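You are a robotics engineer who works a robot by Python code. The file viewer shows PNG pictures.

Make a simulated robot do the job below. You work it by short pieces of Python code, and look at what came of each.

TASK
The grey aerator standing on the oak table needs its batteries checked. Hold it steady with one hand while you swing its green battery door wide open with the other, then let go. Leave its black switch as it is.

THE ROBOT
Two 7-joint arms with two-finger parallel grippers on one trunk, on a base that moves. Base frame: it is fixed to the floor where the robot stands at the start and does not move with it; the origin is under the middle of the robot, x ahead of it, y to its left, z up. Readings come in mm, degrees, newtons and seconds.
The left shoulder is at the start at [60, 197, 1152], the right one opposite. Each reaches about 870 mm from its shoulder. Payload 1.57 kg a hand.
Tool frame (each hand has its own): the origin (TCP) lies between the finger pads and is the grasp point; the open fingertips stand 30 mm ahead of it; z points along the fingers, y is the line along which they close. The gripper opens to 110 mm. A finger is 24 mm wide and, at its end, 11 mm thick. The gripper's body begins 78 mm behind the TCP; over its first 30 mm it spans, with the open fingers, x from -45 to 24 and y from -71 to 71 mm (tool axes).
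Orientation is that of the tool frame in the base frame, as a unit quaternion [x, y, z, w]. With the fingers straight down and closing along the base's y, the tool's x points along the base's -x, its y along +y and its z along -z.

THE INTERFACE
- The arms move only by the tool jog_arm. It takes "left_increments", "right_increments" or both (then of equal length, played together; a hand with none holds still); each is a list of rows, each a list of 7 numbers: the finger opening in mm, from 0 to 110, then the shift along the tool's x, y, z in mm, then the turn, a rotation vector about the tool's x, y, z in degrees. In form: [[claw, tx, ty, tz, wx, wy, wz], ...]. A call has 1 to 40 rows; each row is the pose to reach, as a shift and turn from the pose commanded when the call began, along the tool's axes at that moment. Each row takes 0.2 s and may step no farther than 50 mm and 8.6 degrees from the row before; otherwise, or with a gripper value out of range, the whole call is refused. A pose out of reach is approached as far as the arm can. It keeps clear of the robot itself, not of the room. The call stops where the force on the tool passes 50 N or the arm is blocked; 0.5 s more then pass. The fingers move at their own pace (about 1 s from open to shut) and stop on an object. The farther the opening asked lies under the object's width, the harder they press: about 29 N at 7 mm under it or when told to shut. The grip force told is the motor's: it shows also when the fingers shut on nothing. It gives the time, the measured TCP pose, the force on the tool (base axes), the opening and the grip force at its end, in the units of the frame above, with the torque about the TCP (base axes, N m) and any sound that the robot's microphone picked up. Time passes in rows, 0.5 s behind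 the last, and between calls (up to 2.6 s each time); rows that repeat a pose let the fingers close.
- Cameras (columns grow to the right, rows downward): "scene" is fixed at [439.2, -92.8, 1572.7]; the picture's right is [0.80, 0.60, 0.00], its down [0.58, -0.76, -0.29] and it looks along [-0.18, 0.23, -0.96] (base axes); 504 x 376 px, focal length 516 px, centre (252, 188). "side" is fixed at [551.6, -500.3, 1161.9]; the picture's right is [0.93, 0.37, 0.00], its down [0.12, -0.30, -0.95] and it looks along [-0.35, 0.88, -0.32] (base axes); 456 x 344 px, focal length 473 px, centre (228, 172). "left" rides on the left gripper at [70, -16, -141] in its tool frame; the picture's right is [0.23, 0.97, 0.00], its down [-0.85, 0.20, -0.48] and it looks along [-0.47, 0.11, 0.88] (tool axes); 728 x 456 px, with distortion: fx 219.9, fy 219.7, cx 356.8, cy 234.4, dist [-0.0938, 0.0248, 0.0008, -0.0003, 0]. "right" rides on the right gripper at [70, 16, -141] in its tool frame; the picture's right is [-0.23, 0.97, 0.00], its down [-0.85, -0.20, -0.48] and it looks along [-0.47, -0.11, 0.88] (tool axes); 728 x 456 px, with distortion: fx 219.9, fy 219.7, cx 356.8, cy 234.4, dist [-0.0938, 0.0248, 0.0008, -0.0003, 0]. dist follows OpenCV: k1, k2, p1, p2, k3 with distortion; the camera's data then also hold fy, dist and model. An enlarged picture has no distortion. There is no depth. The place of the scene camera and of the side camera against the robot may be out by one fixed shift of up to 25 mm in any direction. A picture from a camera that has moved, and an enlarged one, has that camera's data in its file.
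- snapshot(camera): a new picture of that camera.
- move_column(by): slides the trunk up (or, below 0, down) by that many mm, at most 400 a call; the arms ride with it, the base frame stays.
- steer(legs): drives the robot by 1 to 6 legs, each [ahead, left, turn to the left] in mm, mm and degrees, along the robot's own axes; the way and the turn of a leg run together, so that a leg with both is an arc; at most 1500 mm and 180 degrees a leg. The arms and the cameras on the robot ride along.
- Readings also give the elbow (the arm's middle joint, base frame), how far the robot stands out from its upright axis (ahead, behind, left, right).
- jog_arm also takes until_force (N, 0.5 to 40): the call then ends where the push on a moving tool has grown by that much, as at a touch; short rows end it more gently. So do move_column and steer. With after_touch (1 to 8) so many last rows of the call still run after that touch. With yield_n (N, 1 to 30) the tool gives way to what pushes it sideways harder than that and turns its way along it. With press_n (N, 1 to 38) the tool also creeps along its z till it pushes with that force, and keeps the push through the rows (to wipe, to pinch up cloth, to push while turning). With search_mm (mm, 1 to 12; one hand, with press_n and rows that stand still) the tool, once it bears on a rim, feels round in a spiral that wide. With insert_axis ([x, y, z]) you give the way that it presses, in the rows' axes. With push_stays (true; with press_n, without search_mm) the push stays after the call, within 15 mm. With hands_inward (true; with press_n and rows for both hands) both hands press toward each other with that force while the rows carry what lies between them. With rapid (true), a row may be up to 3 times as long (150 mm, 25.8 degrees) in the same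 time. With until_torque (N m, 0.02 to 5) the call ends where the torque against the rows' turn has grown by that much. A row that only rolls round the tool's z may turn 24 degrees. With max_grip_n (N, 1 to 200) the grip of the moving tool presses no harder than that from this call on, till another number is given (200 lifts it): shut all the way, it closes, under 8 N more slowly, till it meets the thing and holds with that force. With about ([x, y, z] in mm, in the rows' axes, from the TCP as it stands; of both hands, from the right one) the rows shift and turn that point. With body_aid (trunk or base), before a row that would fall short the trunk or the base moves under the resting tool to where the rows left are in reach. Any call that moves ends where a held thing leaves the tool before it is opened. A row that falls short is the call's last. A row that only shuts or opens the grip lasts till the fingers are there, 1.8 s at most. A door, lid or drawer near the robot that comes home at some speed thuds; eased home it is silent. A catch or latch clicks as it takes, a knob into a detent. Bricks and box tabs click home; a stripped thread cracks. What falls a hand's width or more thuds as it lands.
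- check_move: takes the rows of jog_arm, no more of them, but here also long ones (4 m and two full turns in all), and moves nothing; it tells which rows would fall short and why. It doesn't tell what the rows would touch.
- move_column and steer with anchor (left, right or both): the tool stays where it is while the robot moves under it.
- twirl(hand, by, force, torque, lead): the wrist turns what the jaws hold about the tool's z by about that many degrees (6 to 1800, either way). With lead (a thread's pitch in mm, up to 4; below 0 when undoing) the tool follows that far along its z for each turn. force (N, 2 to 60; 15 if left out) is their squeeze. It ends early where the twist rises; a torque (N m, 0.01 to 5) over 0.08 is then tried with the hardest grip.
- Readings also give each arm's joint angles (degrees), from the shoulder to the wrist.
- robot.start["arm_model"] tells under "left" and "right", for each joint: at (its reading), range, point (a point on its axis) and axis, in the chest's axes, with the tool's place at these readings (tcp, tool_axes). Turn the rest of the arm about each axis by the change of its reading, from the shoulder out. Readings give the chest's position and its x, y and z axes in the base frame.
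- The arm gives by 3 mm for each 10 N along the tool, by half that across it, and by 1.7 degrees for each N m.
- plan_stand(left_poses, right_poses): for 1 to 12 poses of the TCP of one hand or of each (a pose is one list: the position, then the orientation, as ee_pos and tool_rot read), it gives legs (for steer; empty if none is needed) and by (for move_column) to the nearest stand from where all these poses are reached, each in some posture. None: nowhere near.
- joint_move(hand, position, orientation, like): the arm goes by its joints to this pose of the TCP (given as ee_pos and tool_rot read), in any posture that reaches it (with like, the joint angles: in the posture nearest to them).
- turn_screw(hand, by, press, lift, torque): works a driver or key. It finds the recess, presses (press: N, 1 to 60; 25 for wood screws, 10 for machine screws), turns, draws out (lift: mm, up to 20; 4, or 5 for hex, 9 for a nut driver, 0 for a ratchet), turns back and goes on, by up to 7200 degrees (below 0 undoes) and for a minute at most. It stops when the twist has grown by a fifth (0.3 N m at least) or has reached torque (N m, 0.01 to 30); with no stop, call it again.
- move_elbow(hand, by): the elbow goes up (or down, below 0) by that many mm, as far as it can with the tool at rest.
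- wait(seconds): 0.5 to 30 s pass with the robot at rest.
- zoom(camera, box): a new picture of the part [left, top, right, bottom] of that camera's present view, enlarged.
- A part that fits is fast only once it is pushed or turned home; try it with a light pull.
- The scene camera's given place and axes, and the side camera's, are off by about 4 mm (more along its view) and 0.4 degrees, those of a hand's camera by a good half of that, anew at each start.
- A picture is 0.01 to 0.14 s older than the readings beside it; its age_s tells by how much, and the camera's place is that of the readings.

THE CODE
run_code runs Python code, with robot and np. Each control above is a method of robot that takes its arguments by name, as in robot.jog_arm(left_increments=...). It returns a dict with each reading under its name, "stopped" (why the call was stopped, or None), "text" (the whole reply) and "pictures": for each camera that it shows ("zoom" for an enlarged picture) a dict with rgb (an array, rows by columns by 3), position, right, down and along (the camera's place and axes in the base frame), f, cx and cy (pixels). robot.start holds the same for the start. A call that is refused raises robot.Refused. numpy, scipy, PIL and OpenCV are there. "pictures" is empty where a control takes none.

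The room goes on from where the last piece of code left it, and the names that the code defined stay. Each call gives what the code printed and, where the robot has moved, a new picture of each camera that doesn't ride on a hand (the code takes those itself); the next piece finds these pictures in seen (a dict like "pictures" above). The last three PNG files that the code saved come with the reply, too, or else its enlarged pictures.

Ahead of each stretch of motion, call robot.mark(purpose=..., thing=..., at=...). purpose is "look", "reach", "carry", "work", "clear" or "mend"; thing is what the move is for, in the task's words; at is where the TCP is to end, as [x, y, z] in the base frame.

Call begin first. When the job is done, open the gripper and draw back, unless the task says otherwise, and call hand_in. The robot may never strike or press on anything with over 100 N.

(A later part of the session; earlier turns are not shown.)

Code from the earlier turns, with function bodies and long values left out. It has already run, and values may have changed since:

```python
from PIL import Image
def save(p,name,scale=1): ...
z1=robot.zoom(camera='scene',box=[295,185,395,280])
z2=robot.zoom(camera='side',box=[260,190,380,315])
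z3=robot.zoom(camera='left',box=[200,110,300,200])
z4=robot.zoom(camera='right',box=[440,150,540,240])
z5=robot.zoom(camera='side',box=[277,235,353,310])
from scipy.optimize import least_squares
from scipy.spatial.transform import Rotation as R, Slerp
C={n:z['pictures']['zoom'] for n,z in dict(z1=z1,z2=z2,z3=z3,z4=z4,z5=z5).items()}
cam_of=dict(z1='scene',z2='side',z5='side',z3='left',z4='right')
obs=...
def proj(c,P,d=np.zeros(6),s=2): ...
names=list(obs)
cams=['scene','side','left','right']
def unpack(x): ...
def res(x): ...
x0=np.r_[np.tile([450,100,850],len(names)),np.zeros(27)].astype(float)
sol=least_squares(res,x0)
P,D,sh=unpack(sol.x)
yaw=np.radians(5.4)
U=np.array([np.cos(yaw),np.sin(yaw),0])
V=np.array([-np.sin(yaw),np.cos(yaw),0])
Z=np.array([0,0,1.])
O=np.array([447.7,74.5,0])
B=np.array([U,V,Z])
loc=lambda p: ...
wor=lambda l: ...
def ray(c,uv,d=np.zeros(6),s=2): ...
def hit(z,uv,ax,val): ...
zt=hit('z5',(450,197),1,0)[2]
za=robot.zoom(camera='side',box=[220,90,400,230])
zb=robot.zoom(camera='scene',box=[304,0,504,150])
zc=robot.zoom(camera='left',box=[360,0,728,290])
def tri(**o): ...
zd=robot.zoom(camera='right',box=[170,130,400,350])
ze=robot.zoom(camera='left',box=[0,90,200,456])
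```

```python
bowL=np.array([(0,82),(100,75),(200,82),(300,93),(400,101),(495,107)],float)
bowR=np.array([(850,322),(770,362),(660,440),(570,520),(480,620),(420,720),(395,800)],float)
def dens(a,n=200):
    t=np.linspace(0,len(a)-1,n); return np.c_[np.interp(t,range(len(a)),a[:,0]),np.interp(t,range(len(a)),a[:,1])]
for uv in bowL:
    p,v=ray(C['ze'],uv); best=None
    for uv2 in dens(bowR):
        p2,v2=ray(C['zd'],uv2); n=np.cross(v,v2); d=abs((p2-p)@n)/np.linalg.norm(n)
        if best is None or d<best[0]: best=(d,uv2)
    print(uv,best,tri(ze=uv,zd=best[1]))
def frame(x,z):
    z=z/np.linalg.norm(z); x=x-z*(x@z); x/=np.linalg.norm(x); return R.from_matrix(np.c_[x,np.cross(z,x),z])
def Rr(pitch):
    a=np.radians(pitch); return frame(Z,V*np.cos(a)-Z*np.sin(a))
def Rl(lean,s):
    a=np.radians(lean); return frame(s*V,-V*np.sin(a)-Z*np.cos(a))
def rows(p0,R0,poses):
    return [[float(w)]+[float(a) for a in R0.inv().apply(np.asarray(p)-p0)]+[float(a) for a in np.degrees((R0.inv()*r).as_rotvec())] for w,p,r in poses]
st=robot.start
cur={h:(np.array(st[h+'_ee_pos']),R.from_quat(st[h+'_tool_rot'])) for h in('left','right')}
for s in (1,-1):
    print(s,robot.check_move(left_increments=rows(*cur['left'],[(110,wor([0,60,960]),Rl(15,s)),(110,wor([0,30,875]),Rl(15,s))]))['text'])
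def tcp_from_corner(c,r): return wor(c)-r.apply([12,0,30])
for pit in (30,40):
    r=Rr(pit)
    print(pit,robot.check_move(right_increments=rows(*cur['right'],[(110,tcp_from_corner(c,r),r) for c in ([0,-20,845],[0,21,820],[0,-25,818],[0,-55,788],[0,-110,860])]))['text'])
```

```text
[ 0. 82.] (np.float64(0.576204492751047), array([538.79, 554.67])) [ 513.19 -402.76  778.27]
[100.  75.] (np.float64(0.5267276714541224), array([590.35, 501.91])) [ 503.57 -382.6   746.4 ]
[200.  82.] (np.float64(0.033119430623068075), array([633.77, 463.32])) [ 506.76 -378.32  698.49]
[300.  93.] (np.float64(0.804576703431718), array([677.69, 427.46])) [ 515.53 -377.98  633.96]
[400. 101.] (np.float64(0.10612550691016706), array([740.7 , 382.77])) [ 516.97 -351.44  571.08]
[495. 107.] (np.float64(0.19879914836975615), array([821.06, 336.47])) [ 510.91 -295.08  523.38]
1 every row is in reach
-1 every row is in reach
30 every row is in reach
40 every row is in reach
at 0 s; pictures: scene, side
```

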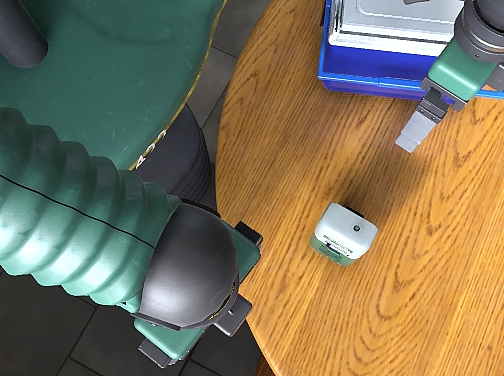

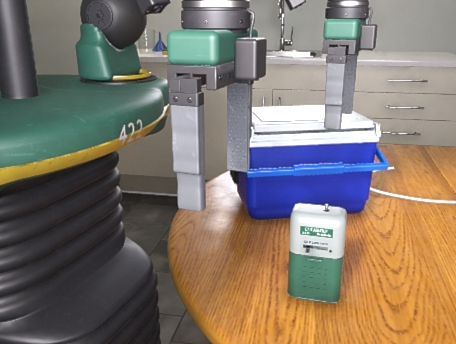

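```python
def bez(Ps,t):
    Ps=[np.asarray(p,float) for p in Ps]
    while len(Ps)>1: Ps=[a+(b-a)*t for a,b in zip(Ps[:-1],Ps[1:])]
    return Ps[0]
ss=lambda t:(lambda u:u*u*(3-2*u))(min(max(t,0),1))
def sl_(a,b,t): return a*R.from_rotvec((a.inv()*b).as_rotvec()*t)
RL=Rl(15,-1); PL=wor([0,32,874])
RR=Rr(35); PRg=tcp_from_corner([0,21,820],RR); PR=PRg-RR.apply([0,0,40])
N=26; L=[];Rt=[]
for i in range(1,N+1):
    t=i/N
    p0,r0=cur['left']
    L.append((110,bez([p0,p0+[0,-60,0],PL-RL.apply([0,0,170]),PL],ss(t)),sl_(r0,RL,ss(t/0.68))))
    p0,r0=cur['right']
    Rt.append((110-12*ss(t),bez([p0,p0+[50,10,-30],PR-RR.apply([0,0,60]),PR],ss(t)),sl_(r0,RR,ss(t/0.9))))
for (w,p,r),(w2,p2,r2) in zip(L,Rt): print(loc(p),loc(p+r.apply([0,55,30])),loc(p2))
lr=rows(*cur['left'],L); rr=rows(*cur['right'],Rt)
ck=robot.check_move(left_increments=lr,right_increments=rr); print(ck['text'])
if 'every row is in reach' in ck['text']:
    robot.mark(purpose='reach',thing='grey aerator',at=[float(a) for a in PL])
    o=robot.jog_arm(left_increments=lr,right_increments=rr); print(o['text'])
    cur={'left':(PL,RL),'right':(PR,RR)}; print(PL,RL.as_quat(),PR,RR.as_quat())
    for n in('left','right'): save(robot.snapshot(camera=n)['pictures'][n],n+'.png',2)
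```

```text
[   7.15  176.63 1017.9 ] [ 11.37 231.41 987.79] [ -91.99 -155.5  1013.91]
[   6.95  174.4  1017.92] [  8.61 229.15 987.51] [ -90.1  -155.26 1012.73]
[   6.62  170.87 1017.97] [  4.3  225.35 987.13] [ -87.08 -154.78 1010.7 ]
[   6.2   166.2  1018.09] [ -1.3  219.92 986.73] [ -83.07 -153.94 1007.75]
[   5.7   160.56 1018.28] [ -7.88 212.75 986.4 ] [ -78.21 -152.62 1003.76]
[   5.15  154.12 1018.51] [-15.06 203.82 986.16] [ -72.65 -150.7   998.65]
[   4.58  147.04 1018.68] [-22.45 193.15 985.99] [ -66.53 -148.08  992.36]
[   4.    139.48 1018.65] [-29.62 180.89 985.79] [ -60.03 -144.67  984.89]
[   3.42  131.57 1018.23] [-36.21 167.29 985.4 ] [ -53.29 -140.43  976.31]
[   2.88  123.44 1017.17] [-41.89 152.73 984.57] [ -46.5  -135.37  966.72]
[   2.37  115.21 1015.22] [-46.48 137.63 983.03] [ -39.81 -129.53  956.3 ]
[   1.91  106.96 1012.09] [-49.9  122.48 980.45] [ -33.36 -122.98  945.3 ]
[   1.5    98.8  1007.53] [-52.2  107.75 976.52] [ -27.31 -115.86  933.97]
[   1.14   90.8  1001.33] [-53.57  93.88 970.97] [ -21.75 -108.3   922.59]
[  0.85  83.02 993.38] [-54.25  81.26 963.61] [ -16.8  -100.47  911.45]
[  0.61  75.53 983.64] [-54.51  70.22 954.33] [-12.51 -92.55 900.83]
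[  0.42  68.4  972.22] [-54.61  61.05 943.19] [ -8.92 -84.71 890.96]
[  0.27  61.68 959.36] [-54.73  53.91 930.38] [ -6.03 -77.15 882.04]
[  0.17  55.45 945.44] [-54.83  47.68 916.46] [ -3.82 -70.02 874.2 ]
[  0.09  49.77 930.98] [-54.91  42.   902.01] [ -2.22 -63.49 867.52]
[  0.05  44.72 916.65] [-54.95  36.96 887.68] [ -1.15 -57.68 862.01]
[  0.02  40.39 903.2 ] [-54.98  32.62 874.22] [ -0.5  -52.71 857.66]
[  0.01  36.86 891.42] [-54.99  29.09 862.44] [ -0.17 -48.69 854.39]
[  0.    34.22 882.14] [-55.    26.46 853.16] [ -0.04 -45.71 852.11]
[  0.    32.57 876.12] [-55.    24.81 847.14] [ -0.   -43.86 850.77]
[ -0.  32. 874.] [-55.    24.24 845.02] [  0.   -43.22 850.32]
every row is in reach
time: 6.4
left_ee_pos: [445.1, 106.6, 877.0]
left_tool_rot: [0.732, -0.668, 0.098, 0.087]
left_wrist_force: [0.8, 0.2, -1.0]
left_ft_torque: [-0.01, -0.01, 0.0]
left_width: 110.0
left_grip_force: 0.0
left_joint angles: [-4.7, 36.8, -0.5, 118.5, 35.9, 26.4, 66.9]
left_elbow: [277.0, 181.0, 1378.4]
right_ee_pos: [450.5, 30.8, 852.0]
right_tool_rot: [0.597, 0.657, 0.31, -0.341]
right_wrist_force: [0.0, 0.3, -1.1]
right_ft_torque: [-0.03, 0.01, 0.01]
right_width: 98.0
right_grip_force: 0.0
right_joint angles: [6.2, 60.3, 12.3, 103.9, 68.3, 48.4, 23.3]
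right_elbow: [346.7, -218.2, 1275.6]
left joints allow a turn about the tool's z of: [330.0, -120.0]
right joints allow a turn about the tool's z of: [150.0, -290.0]
trunk travel left (down, up): [-647.0, 343.0]
robot x, y, heading: [1.2, 1.7, -0.0]
stands out: [523.0, 289.0, 269.0, 275.0]
chest position: [4.2, -0.4, 1150.0]
chest axes: [[1.0, 0.0, -0.0024], [0.0, 1.0, 0.0], [0.0024, 0.0, 1.0]]
[444.69 106.36 874.  ] [ 0.73 -0.67  0.1   0.09] [451.77  31.47 850.32] [ 0.6   0.66  0.31 -0.34]
at 6 s; pictures: scene, side, left.png, right.png
```

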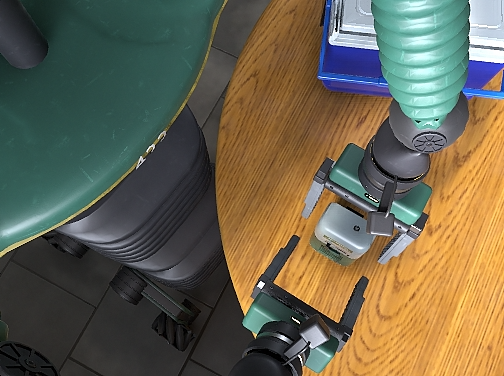

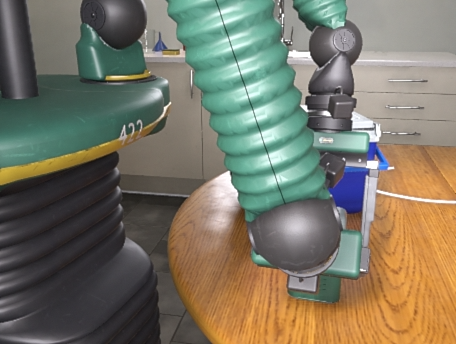

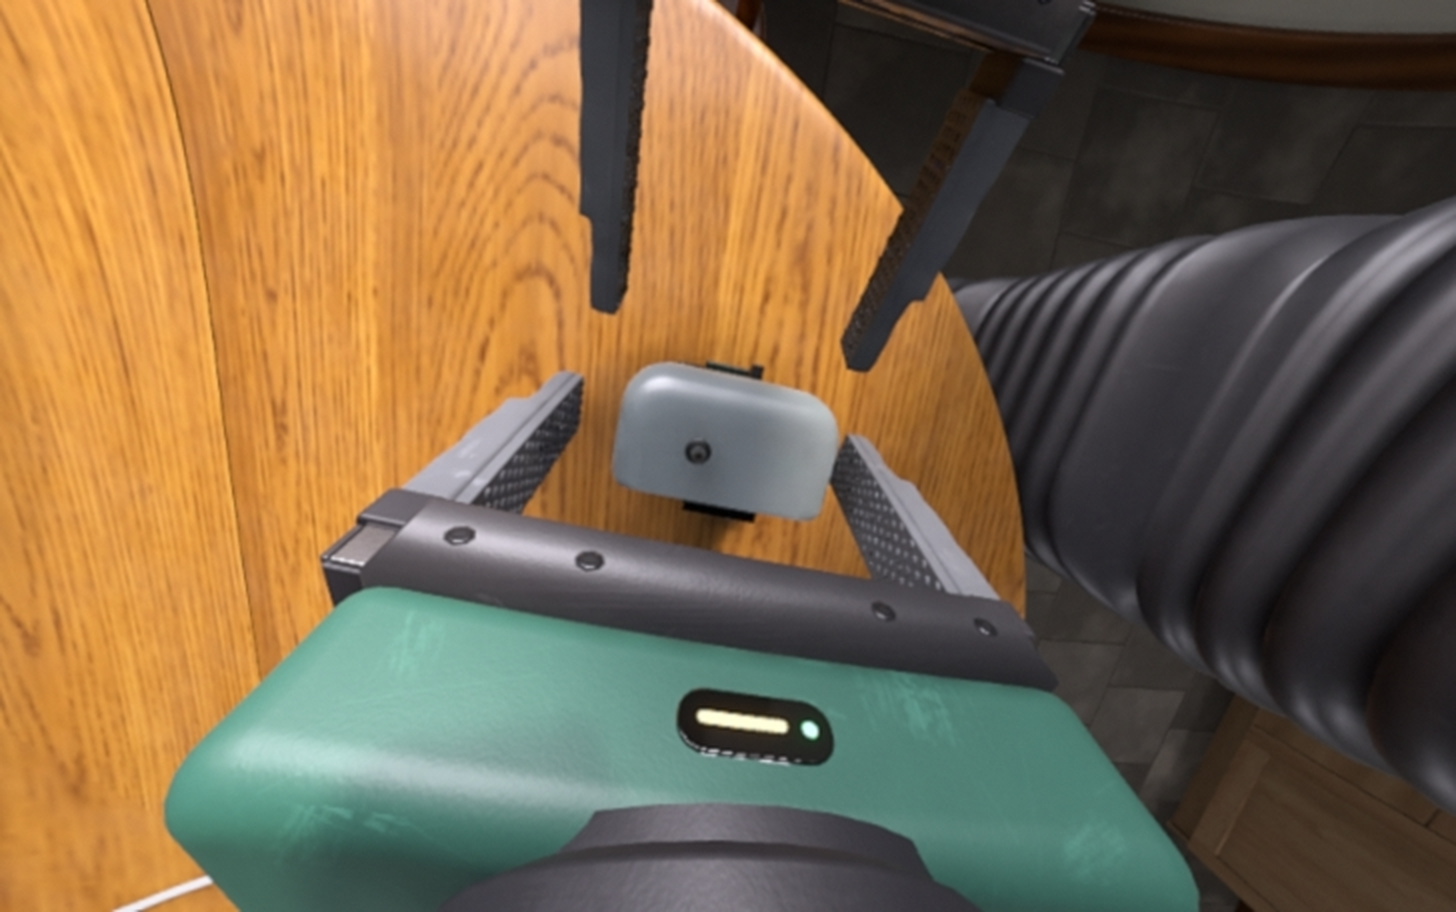

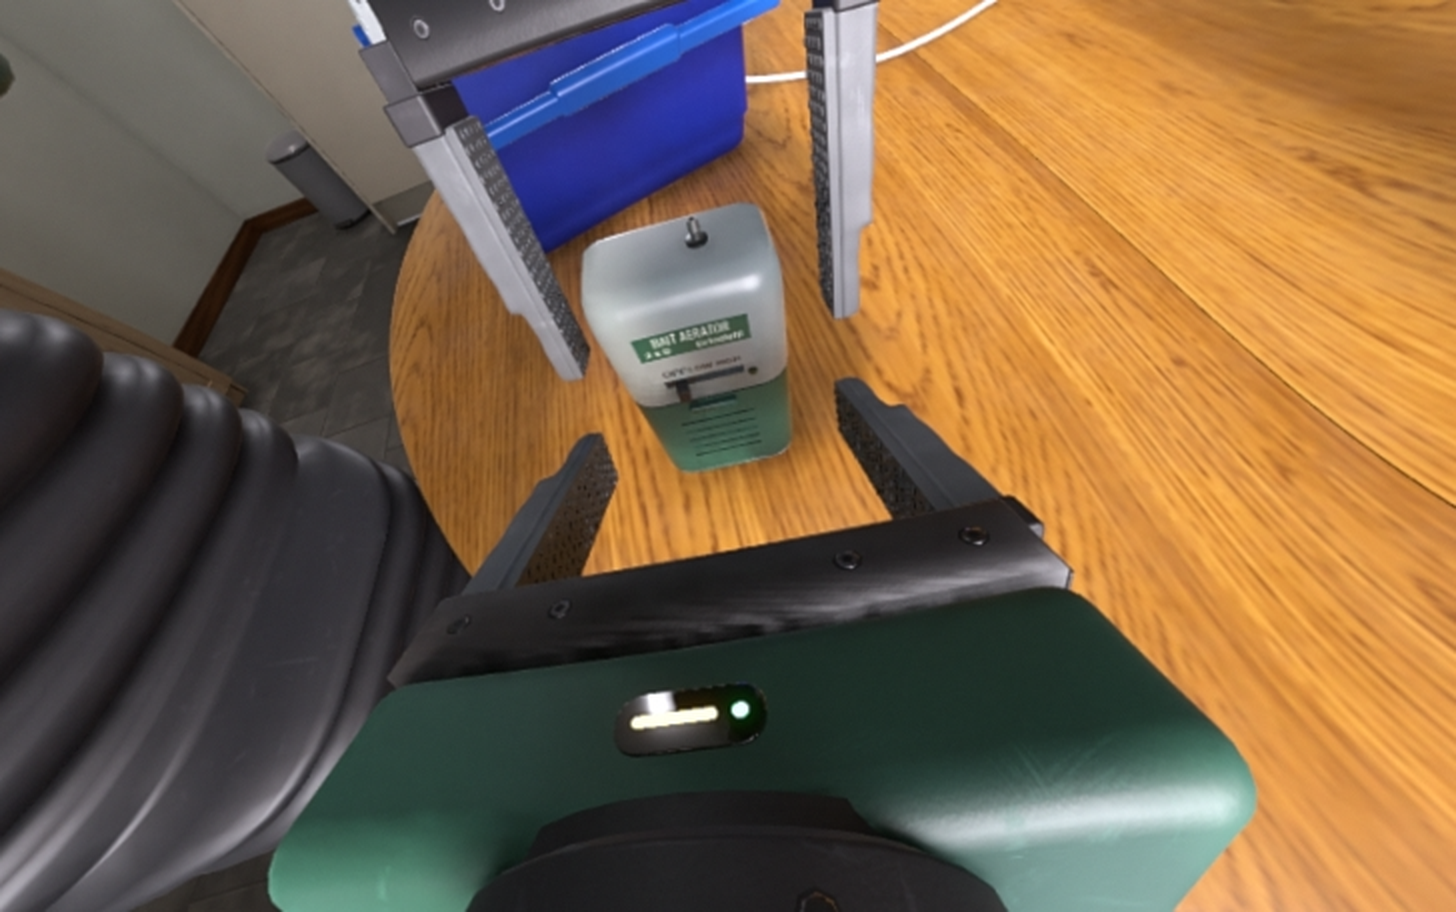

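```python
from PIL import ImageDraw
def overlay(cam,box,name,o,extra=[]):
    z=robot.zoom(camera=cam,box=box); c=z['pictures']['zoom']; C[name]=c; cam_of[name]=cam
    im=Image.fromarray(c['rgb'].astype('uint8')); im=im.resize((im.width*2,im.height*2),Image.LANCZOS); d=ImageDraw.Draw(im)
    def dot(p,col):
        u,v=proj(c,p); d.ellipse([u-3,v-3,u+3,v+3],outline=col)
    for n in P: dot(P[n],'red')
    for e in extra: dot(wor(e),'yellow')
    for h in('left','right'):
        p=np.array(o[h+'_ee_pos']); r=R.from_quat(o[h+'_tool_rot']); w=o[h+'_width']/2
        for a in(-12,12):
            for b in(-w,w): dot(p+r.apply([a,b,30]),'cyan')
    im.save(name+'.png'); return z
ex=[[s*38,v,z] for s in(-1,1) for v in(16,22.5,39) for z in (834.4,885)]
a=overlay('left',[270,130,460,280],'l1',o,ex); b=overlay('right',[265,95,445,255],'r1',o,ex)
print(a.keys(),C['l1']['position'],C['r1']['position'])
print(np.array(o['left_ee_pos'])+R.from_quat(o['left_tool_rot']).apply([70,-16,-141]),np.array(o['right_ee_pos'])+R.from_quat(o['right_tool_rot']).apply([70,16,-141]))
```

```text
dict_keys(['stopped', 'text', '2.91 times; it has an f, cx and cy of its own', 'pictures']) [ 461.9   76.1 1030.8] [474.8 -43.3 988.3]
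[ 463.32   77.2  1031.4 ] [473.56 -42.37 990.39]
at 6 s; pictures: l1.png, r1.png
```

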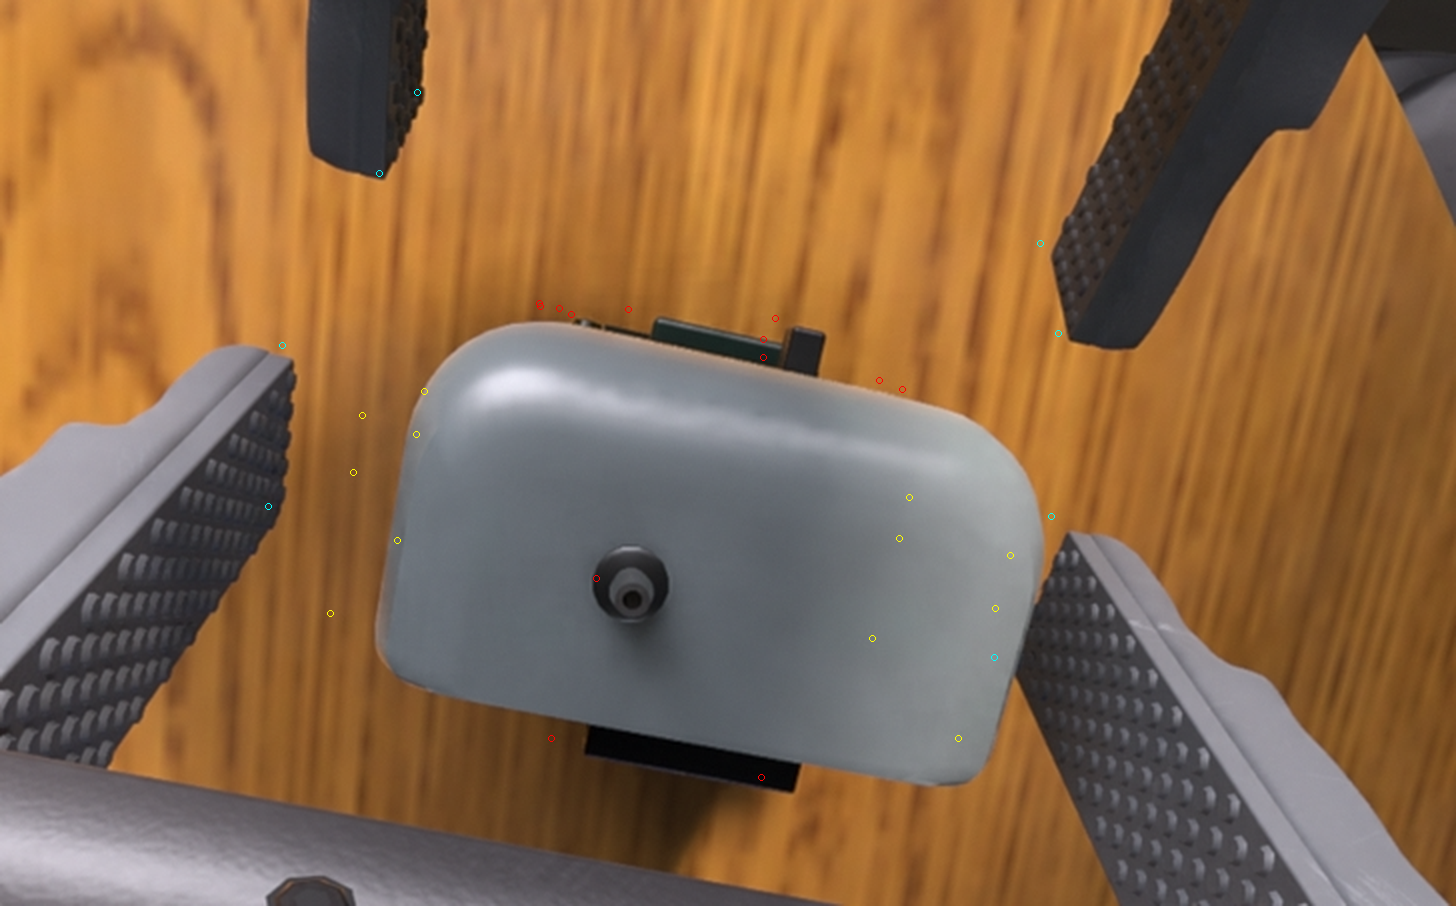

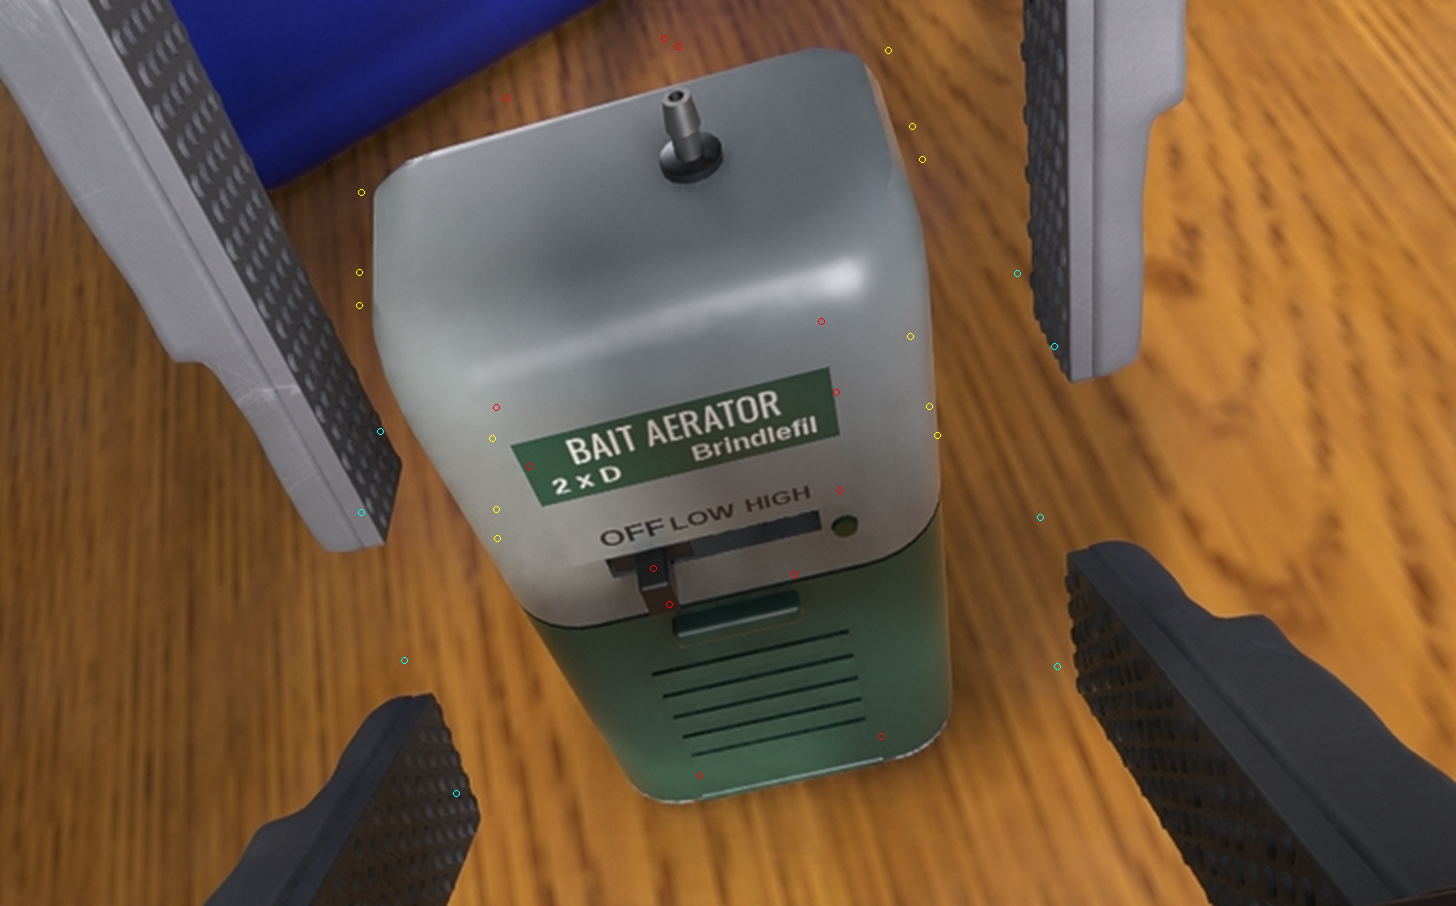

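```python
import copy
ob=copy.deepcopy(obs)
for n,uv in dict(noz=(632,599),clipR=(585,754),clipL=(795,792),knob=(807,329)).items(): ob[n]['l1']=uv
for n,uv in dict(noz=(677,96),labTL=(511,446),labTR=(829,367),labBL=(543,506),labBR=(840,434),led=(845,525),hinL=(703,796),hinR=(883,759),tabL=(677,632),tabR=(799,604),knob=(660,600)).items(): ob[n]['r1']=uv
T1={h:(np.array(o[h+'_ee_pos']),R.from_quat(o[h+'_tool_rot'])) for h in('left','right')}
print({h:B@T1[h][1].apply([0,1,0]) for h in T1})
sy={h:np.sign(U@T1[h][1].apply([0,1,0])) for h in T1}
fo=[('l1','right',1,1,(384,179)),('l1','right',-1,1,(424,97)),('l1','right',1,-1,(1071,340)),('l1','right',-1,-1,(1052,257)),('l1','left',1,1,(293,361)),('l1','left',1,-1,(1068,533)),
('r1','left',1,1,(1071,381)),('r1','left',-1,1,(1034,305)),('r1','left',1,-1,(385,543)),('r1','left',-1,-1,(401,463)),('r1','right',1,1,(1067,553)),('r1','right',-1,1,(1078,692)),('r1','right',1,-1,(432,694)),('r1','right',-1,-1,(479,820))]
def dW(c,d):
    M=np.array([c['right'],c['down'],c['along']]); return np.r_[d[:3]@M,d[3:]@M]
zs=['z3','z4','l1','r1']
def un2(x):
    k=3*len(names); P_={n:x[3*i:3*i+3] for i,n in enumerate(names)}
    D_={c:x[k+6*i:k+6*i+6] for i,c in enumerate(cams)}; k+=24
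    sh_=x[k:k+3]; k+=3
    H={'left':x[k:k+6],'right':x[k+6:k+12]}; k+=12
    fg=x[k:k+3]; k+=3
    E={z:x[k+6*i:k+6*i+6] for i,z in enumerate(zs)}
    return P_,D_,sh_,H,fg,E
def res2(x):
    P_,D_,sh_,H,fg,E=un2(x); r=[]
    def dd(z):
        d=dW(C[z],D_[cam_of[z]])
        if z in E: d=d+E[z]
        else: d[:3]+=sh_
        return d
    for n in names:
        for z,uv in ob[n].items(): r+=list((proj(C[z],P_[n],dd(z))-uv)/2.)
    for z,h,a,b,uv in fo:
        p,rr_=T1[h]; q=p+H[h][:3]+(R.from_rotvec(np.radians(H[h][3:]))*rr_).apply([a*(12+fg[0]),b*sy[h]*(o[h+'_width']/2+fg[1]),30+fg[2]])
        r+=list((proj(C[z],q,dd(z))-uv)/3.)
    for c in cams:
        s=(3,0.3) if c in('scene','side') else (2,0.25)
        r+=list(D_[c][:3]/s[0])+list(D_[c][3:]/s[1])
    for h in H: r+=list(H[h][:3]/0.8)+list(H[h][3:]/0.2)
    for z in E: r+=list(E[z][:3]/0.8)+list(E[z][3:]/0.15)
    return np.array(r+list(sh_/15)+list(fg/0.7))
x0=np.r_[np.concatenate([P[n] for n in names]),np.zeros(24+3+12+3+24)]
s2=least_squares(res2,x0); P2,D2,sh2,H,fg,E=un2(s2.x)
print(s2.cost,D2,sh2,H,fg,E,sep='\n')
for n in P2: print(n,loc(P2[n]),loc(P2[n])-loc(P[n]))
for h in H: print(h,loc(T1[h][0]+H[h][:3]),'cmd',loc(cur[h][0]))
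print(np.abs(res2(s2.x)).max())
```

```text
{'left': array([-1.,  0., -0.]), 'right': array([1., 0., 0.])}
21.750529095143857
{'scene': array([-0.92,  0.53,  0.2 , -0.05, -0.2 ,  0.1 ]), 'side': array([ 0.5 , -0.07,  0.54,  0.12,  0.07,  0.1 ]), 'left': array([-0.99, -1.74,  0.21, -0.02,  0.04, -0.03]), 'right': array([-2.74, -2.46, -3.02,  0.07,  0.02, -0.  ])}
[ -4.82  -5.6  -11.45]
{'left': array([-0.53, -0.03, -0.34,  0.03, -0.02,  0.03]), 'right': array([ 0.26, -0.62, -0.43, -0.01, -0.04, -0.06])}
[-0.34  0.71  0.04]
{'z3': array([-0.05,  0.25, -0.35,  0.07,  0.03,  0.02]), 'z4': array([ 0.38,  0.18, -0.09,  0.02, -0.03,  0.02]), 'l1': array([ 0.46, -0.04,  0.22,  0.04, -0.05,  0.02]), 'r1': array([-0.51,  0.28,  1.04,  0.06,  0.02,  0.  ])}
noz [  7.27  25.01 902.37] [-2.29 -0.22 -0.23]
knob [-12.53  -6.2  844.72] [-2.67 -0.69  0.5 ]
tabL [-13.04  -2.78 830.43] [-2.54 -0.39  0.26]
tabR [  8.04  -2.88 831.11] [-2.6  -0.54  0.3 ]
hinL [-22.29  -0.45 765.49] [-2.78 -0.57  0.57]
hinR [ 17.46  -0.53 766.03] [-2.83 -0.75  0.55]
labTL [-24.8   -0.11 877.14] [-2.43 -0.36  0.12]
labBL [-24.37  -0.61 865.49] [-2.44 -0.39 -0.21]
labTR [ 19.13  -0.61 878.26] [-2.43 -0.44 -0.07]
labBR [ 19.35  -0.35 865.39] [-2.64 -0.48 -0.  ]
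led [ 17.73  -0.64 845.95] [-2.57 -0.55  0.17]
clipL [-17.65  47.57 887.09] [-2.45 -0.37  0.09]
clipR [  7.85  47.57 887.69] [-2.43 -0.34  0.07]
left [ -0.09  32.22 876.66] cmd [ -0.  32. 874.]
right [ -1.12 -44.42 851.57] cmd [  0.   -43.22 850.32]
1.5117114075456293
at 6 s; pictures: none, as the robot has not moved
```

```python
PL2=wor([-2.4,32,873]); PRg=tcp_from_corner([-2,20.5,820],RR)
N=10; L=[];Rt=[]
wl=[102,94,87,81,77,73,68,60,60,60]
for i in range(1,N+1):
    t=i/N
    L.append((wl[i-1],PL+(PL2-PL)*ss(t/0.3),RL))
    Rt.append((98-8*ss(t),PR+(PRg-PR)*ss(t),RR))
robot.mark(purpose='reach',thing='grey aerator and its green battery door',at=[float(a) for a in PRg])
o=robot.jog_arm(left_increments=rows(*cur['left'],L),right_increments=rows(*cur['right'],Rt)); print(o['text'])
cur={'left':(PL2,RL),'right':(PRg,RR)}
print('corner',loc(np.array(o['right_ee_pos'])+R.from_quat(o['right_tool_rot']).apply([12,0,30])))
def zm(cam,box,name):
    c=robot.zoom(camera=cam,box=box)['pictures']['zoom']; C[name]=c; cam_of[name]=cam; save(c,name+'.png',2)
zm('left',[270,130,460,280],'l2'); zm('right',[255,60,465,250],'r2'); zm('scene',[285,185,395,290],'s2')
```

```text
time: 8.7
left_ee_pos: [442.1, 104.7, 876.1]
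left_tool_rot: [0.733, -0.668, 0.097, 0.088]
left_wrist_force: [0.2, 1.3, 1.7]
left_ft_torque: [0.03, -0.01, 0.04]
left_width: 75.7
left_grip_force: 28.2
left_joint angles: [-4.7, 36.8, -0.4, 118.8, 36.0, 26.2, 66.9]
left_elbow: [277.0, 181.0, 1378.4]
right_ee_pos: [446.3, 62.7, 830.1]
right_tool_rot: [0.595, 0.657, 0.312, -0.342]
right_wrist_force: [-0.2, 0.3, 0.2]
right_ft_torque: [0.04, 0.0, -0.01]
right_width: 91.1
right_grip_force: 0.1
right_joint angles: [4.1, 64.8, 14.8, 101.8, 71.4, 44.6, 20.9]
right_elbow: [355.2, -209.6, 1251.7]
left joints allow a turn about the tool's z of: [330.0, -120.0]
right joints allow a turn about the tool's z of: [150.0, -290.0]
trunk travel left (down, up): [-647.0, 343.0]
robot x, y, heading: [1.2, 1.7, -0.0]
stands out: [516.0, 289.0, 270.0, 269.0]
chest position: [4.2, -0.0, 1150.0]
chest axes: [[1.0, 0.0, -0.0024], [0.0, 1.0, -0.0003], [0.0024, 0.0003, 1.0]]
corner [ -2.58  19.86 822.81]
at 9 s; pictures: scene, side, l2.png, r2.png, s2.png
```

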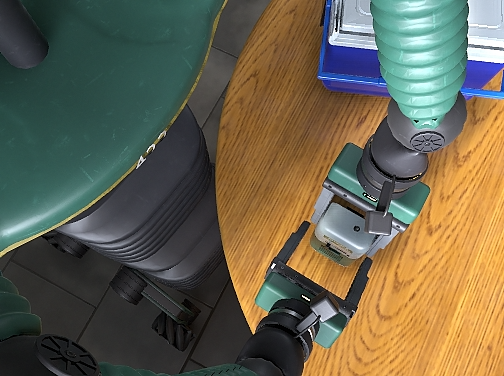

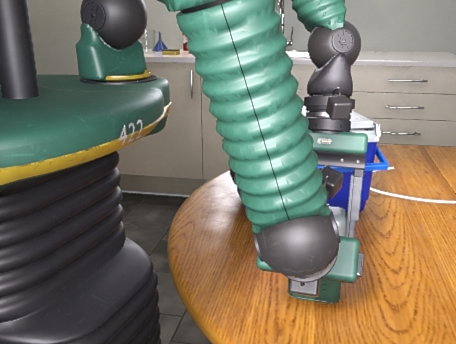

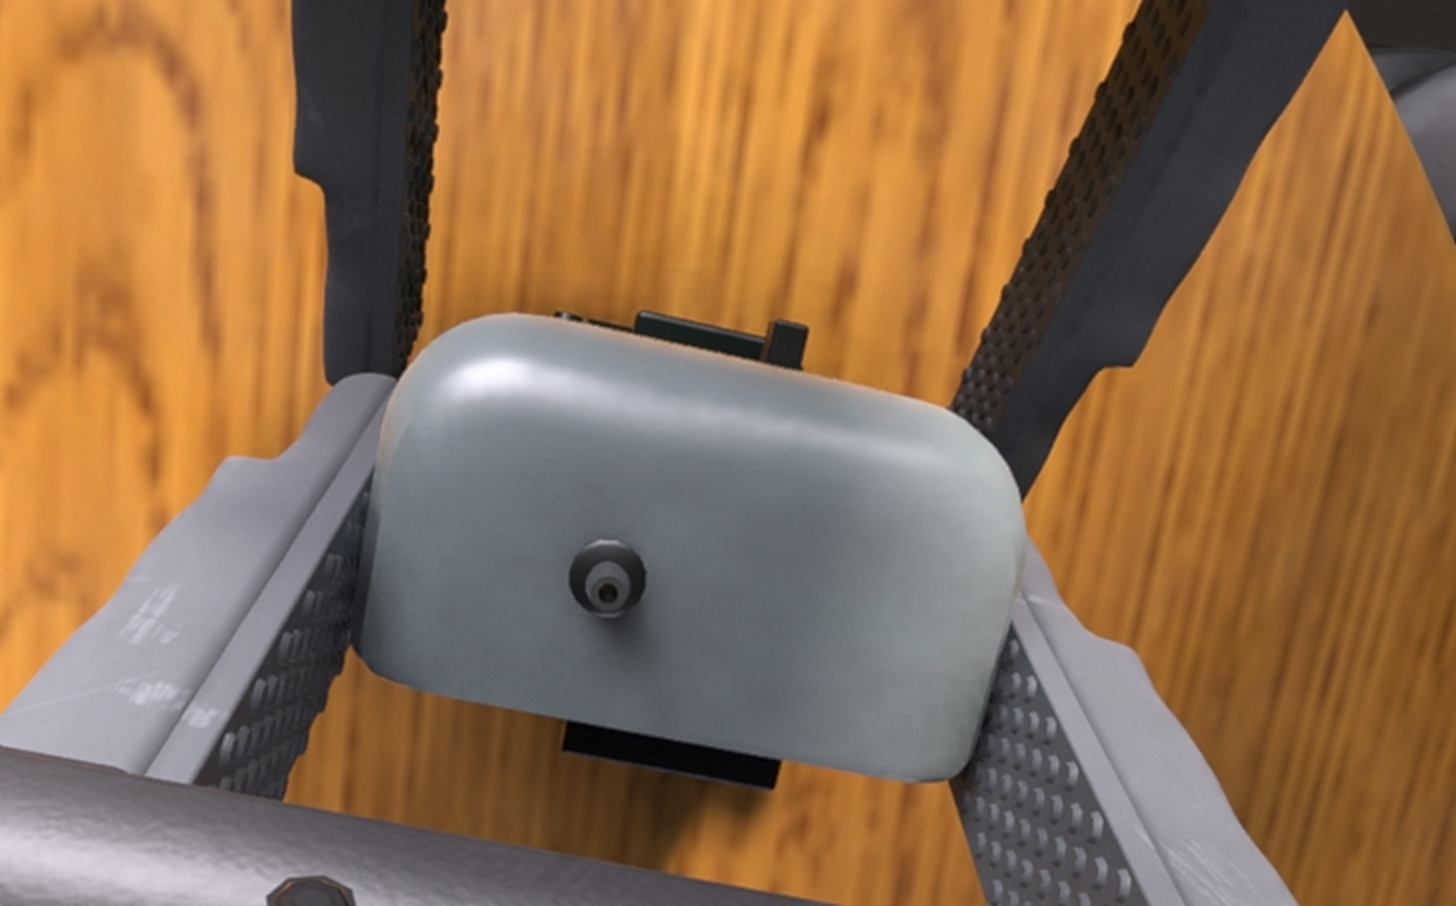

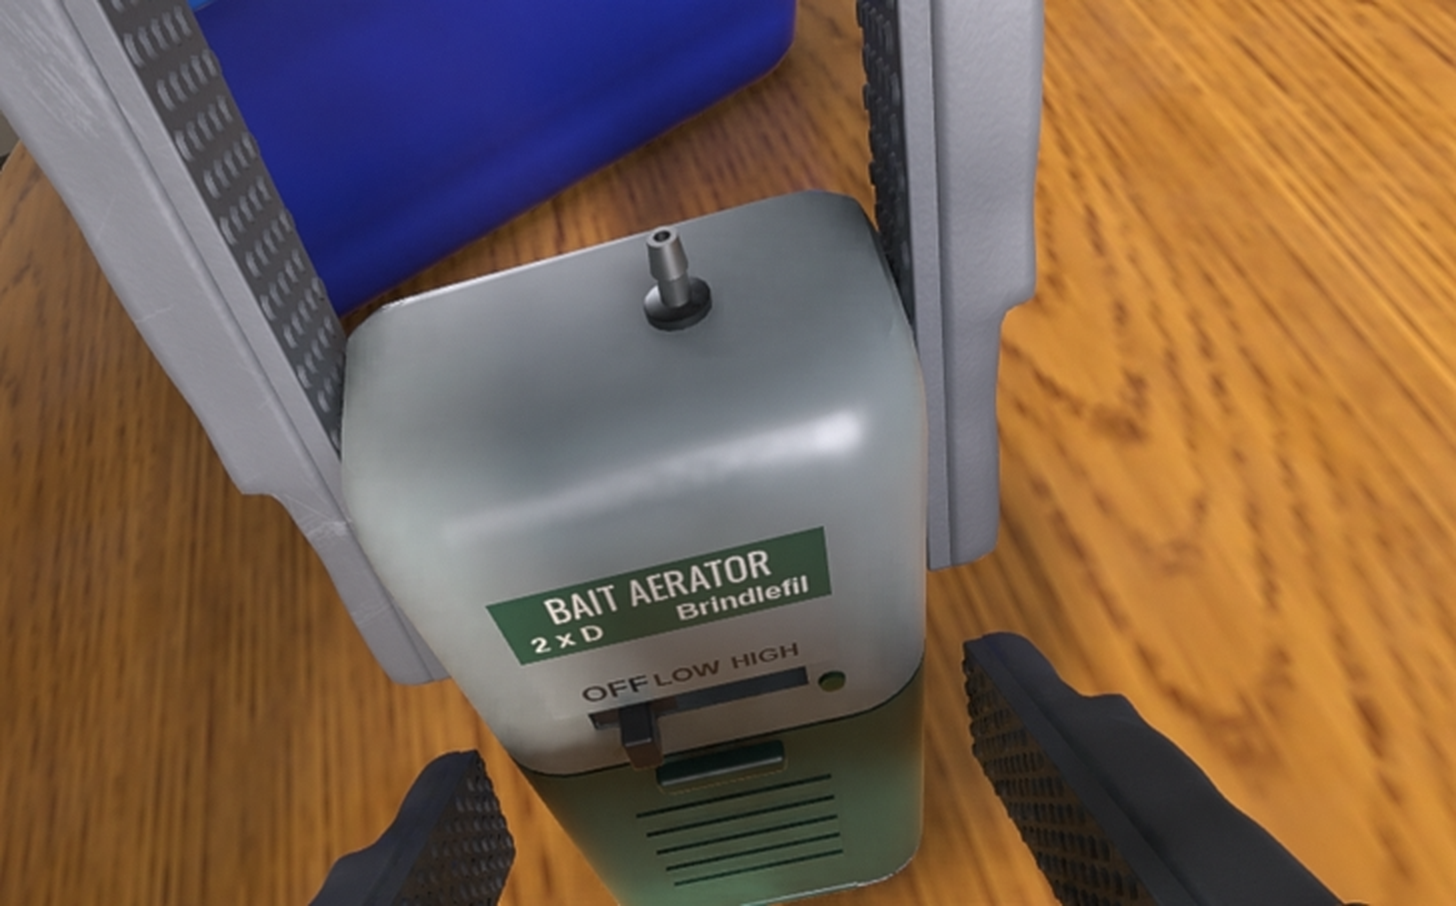

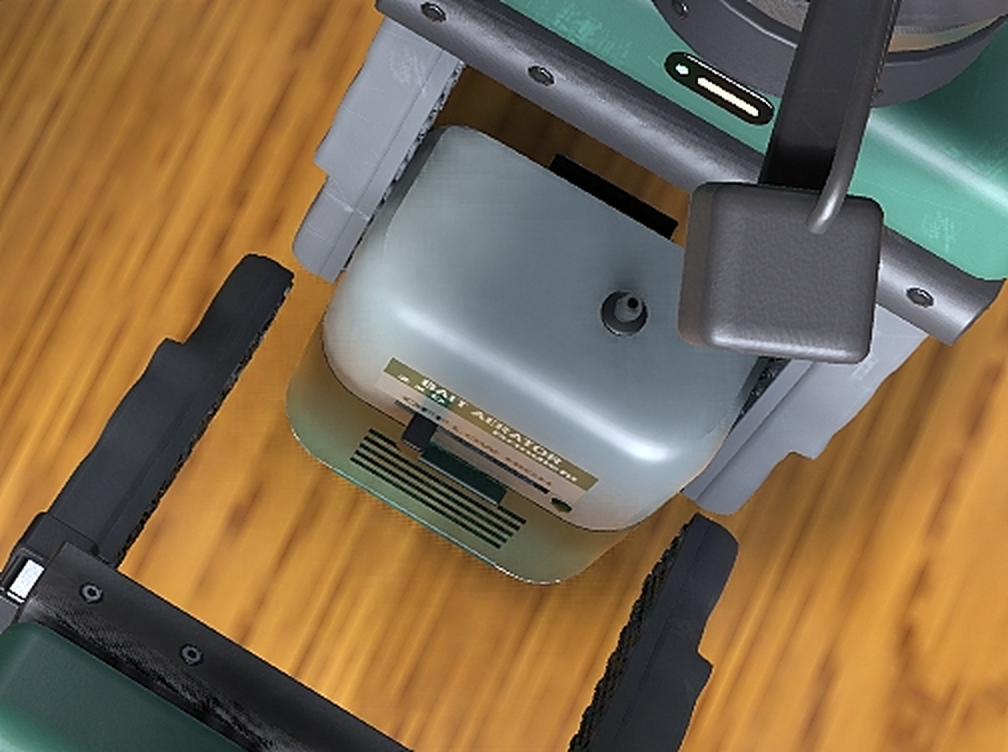

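```python
def fitcam(z,pts):
    d0=dW(C[z],D2[cam_of[z]])
    if cam_of[z] in('scene','side'): d0[:3]+=sh2
    f=lambda d:np.r_[np.concatenate([(proj(C[z],P2[n],d0+d)-uv)/1.5 for n,uv in pts.items()]),d[:3]/2,d[3:]/0.3]
    s=least_squares(f,np.zeros(6)); print(z,s.x,s.cost); return d0+s.x
dr=fitcam('r2',dict(noz=(662,236),labTL=(486,606),labTR=(823,526),labBL=(521,665),labBR=(831,593),led=(832,680),hinR=(855,888)))
ds=fitcam('s2',dict(noz=(632,303),labTL=(394,358),labTR=(599,479),led=(562,505),clipL=(558,155),clipR=(678,222)))
def tri2(l):
    A=np.zeros((3,3));b=np.zeros(3)
    for z,uv,d in l:
        p,v=ray(C[z],uv,d); M=np.eye(3)-np.outer(v,v); A+=M;b+=M@p
    return np.linalg.solve(A,b)
print(loc(tri2([('r2',(964,643),dr),('s2',(696,514),ds)])),loc(tri2([('r2',(476,751),dr),('s2',(293,273),ds)])))
```

```text
r2 [-0.66 -0.79 -0.46  0.41 -0.13 -0.06] 4.004284357355994
s2 [ 0.04 -0.25  0.92  0.02  0.06 -0.05] 1.1538826438682785
[ 43.12  17.14 823.47] [-50.19  19.28 819.07]
at 9 s; pictures: none, as the robot has not moved
```

```python
PR2=PRg+V*0.9-Z*0.8
robot.mark(purpose='reach',thing='green battery door',at=[float(a) for a in PR2])
o=robot.jog_arm(right_increments=rows(*cur['right'],[(82,PR2,RR),(0,PR2,RR)]),max_grip_n=16); cur['right']=(PR2,RR)
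def brief(o):
    print('t',o['time'],o['stopped'],[l for l in o['text'].split('\n') if 'sound' in l or 'click' in l or 'thud' in l])
    for h in('left','right'): print(h,loc(o[h+'_ee_pos']),'F',B@o[h+'_wrist_force'],'T',o[h+'_ft_torque'],o[h+'_width'],o[h+'_grip_force'])
    print('corner',loc(np.array(o['right_ee_pos'])+R.from_quat(o['right_tool_rot']).apply([12,0,30])),'low',loc(np.array(o['right_ee_pos'])+R.from_quat(o['right_tool_rot']).apply([-12,0,30])))
brief(o)
arm0=np.array([0,17.,54.5])
def arc(th): return (R.from_rotvec([np.radians(th),0,0]).apply(arm0)-arm0)@B
if 70<o['right_width']<78 and o['right_grip_force']>8:
    ps=[(0,PR2+arc(th),RR) for th in (1,2.5,4.5,7,10,13,16,19,22)]
    robot.mark(purpose='work',thing='green battery door',at=[float(a) for a in ps[-1][1]])
    o=robot.jog_arm(right_increments=rows(*cur['right'],ps),until_force=20); print(o['text']); brief(o)
    if not o['stopped']: cur['right']=ps[-1][1:]
zm('left',[270,110,460,260],'l3'); zm('right',[255,80,465,270],'r3'); zm('scene',[285,185,395,290],'s3')
```

```text
t 9.8 None []
left [ -2.75  30.39 876.1 ] F [-0.12  1.92  1.7 ] T [0.01, 0.01, 0.05] 75.7 28.6
right [ -3.82 -11.69 827.5 ] F [0.92 0.21 1.  ] T [-0.03, 0.01, -0.02] 75.7 14.5
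corner [ -3.95  19.79 820.21] low [ -3.88   6.07 800.51]
time: 12.0
left_ee_pos: [443.0, 104.5, 875.4]
left_tool_rot: [0.731, -0.668, 0.1, 0.093]
left_wrist_force: [-1.2, -2.5, 1.6]
left_ft_torque: [-0.29, -0.06, -0.01]
left_width: 75.7
left_grip_force: 28.5
left_joint angles: [-3.8, 36.8, 0.3, 118.9, 36.6, 26.3, 65.9]
left_elbow: [274.4, 183.4, 1379.0]
right_ee_pos: [448.2, 41.7, 831.7]
right_tool_rot: [0.596, 0.656, 0.311, -0.342]
right_wrist_force: [1.8, 2.9, -2.4]
right_ft_torque: [0.08, 0.04, -0.08]
right_width: 75.7
right_grip_force: 14.4
right_joint angles: [4.8, 64.0, 12.5, 102.2, 70.7, 47.0, 20.7]
right_elbow: [354.6, -213.7, 1258.4]
right joints allow a turn about the tool's z of: [150.0, -290.0]
trunk travel left (down, up): [-647.0, 343.0]
robot x, y, heading: [1.2, 1.7, -0.0]
stands out: [518.0, 289.0, 269.0, 270.0]
chest position: [4.6, -0.4, 1149.9]
chest axes: [[1.0, 0.0, -0.0028], [0.0, 1.0, 0.0], [0.0028, 0.0, 1.0]]
t 12.0 None []
left [ -1.86  30.31 875.4 ] F [-1.43 -2.38  1.6 ] T [-0.29, -0.06, -0.01] 75.7 28.5
right [ -2.59 -32.7  831.7 ] F [ 2.06  2.72 -2.4 ] T [0.08, 0.04, -0.08] 75.7 14.4
corner [ -2.63  -1.23 824.37] low [ -2.6  -14.97 804.69]
at 12 s; pictures: scene, side, l3.png, r3.png, s3.png
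```

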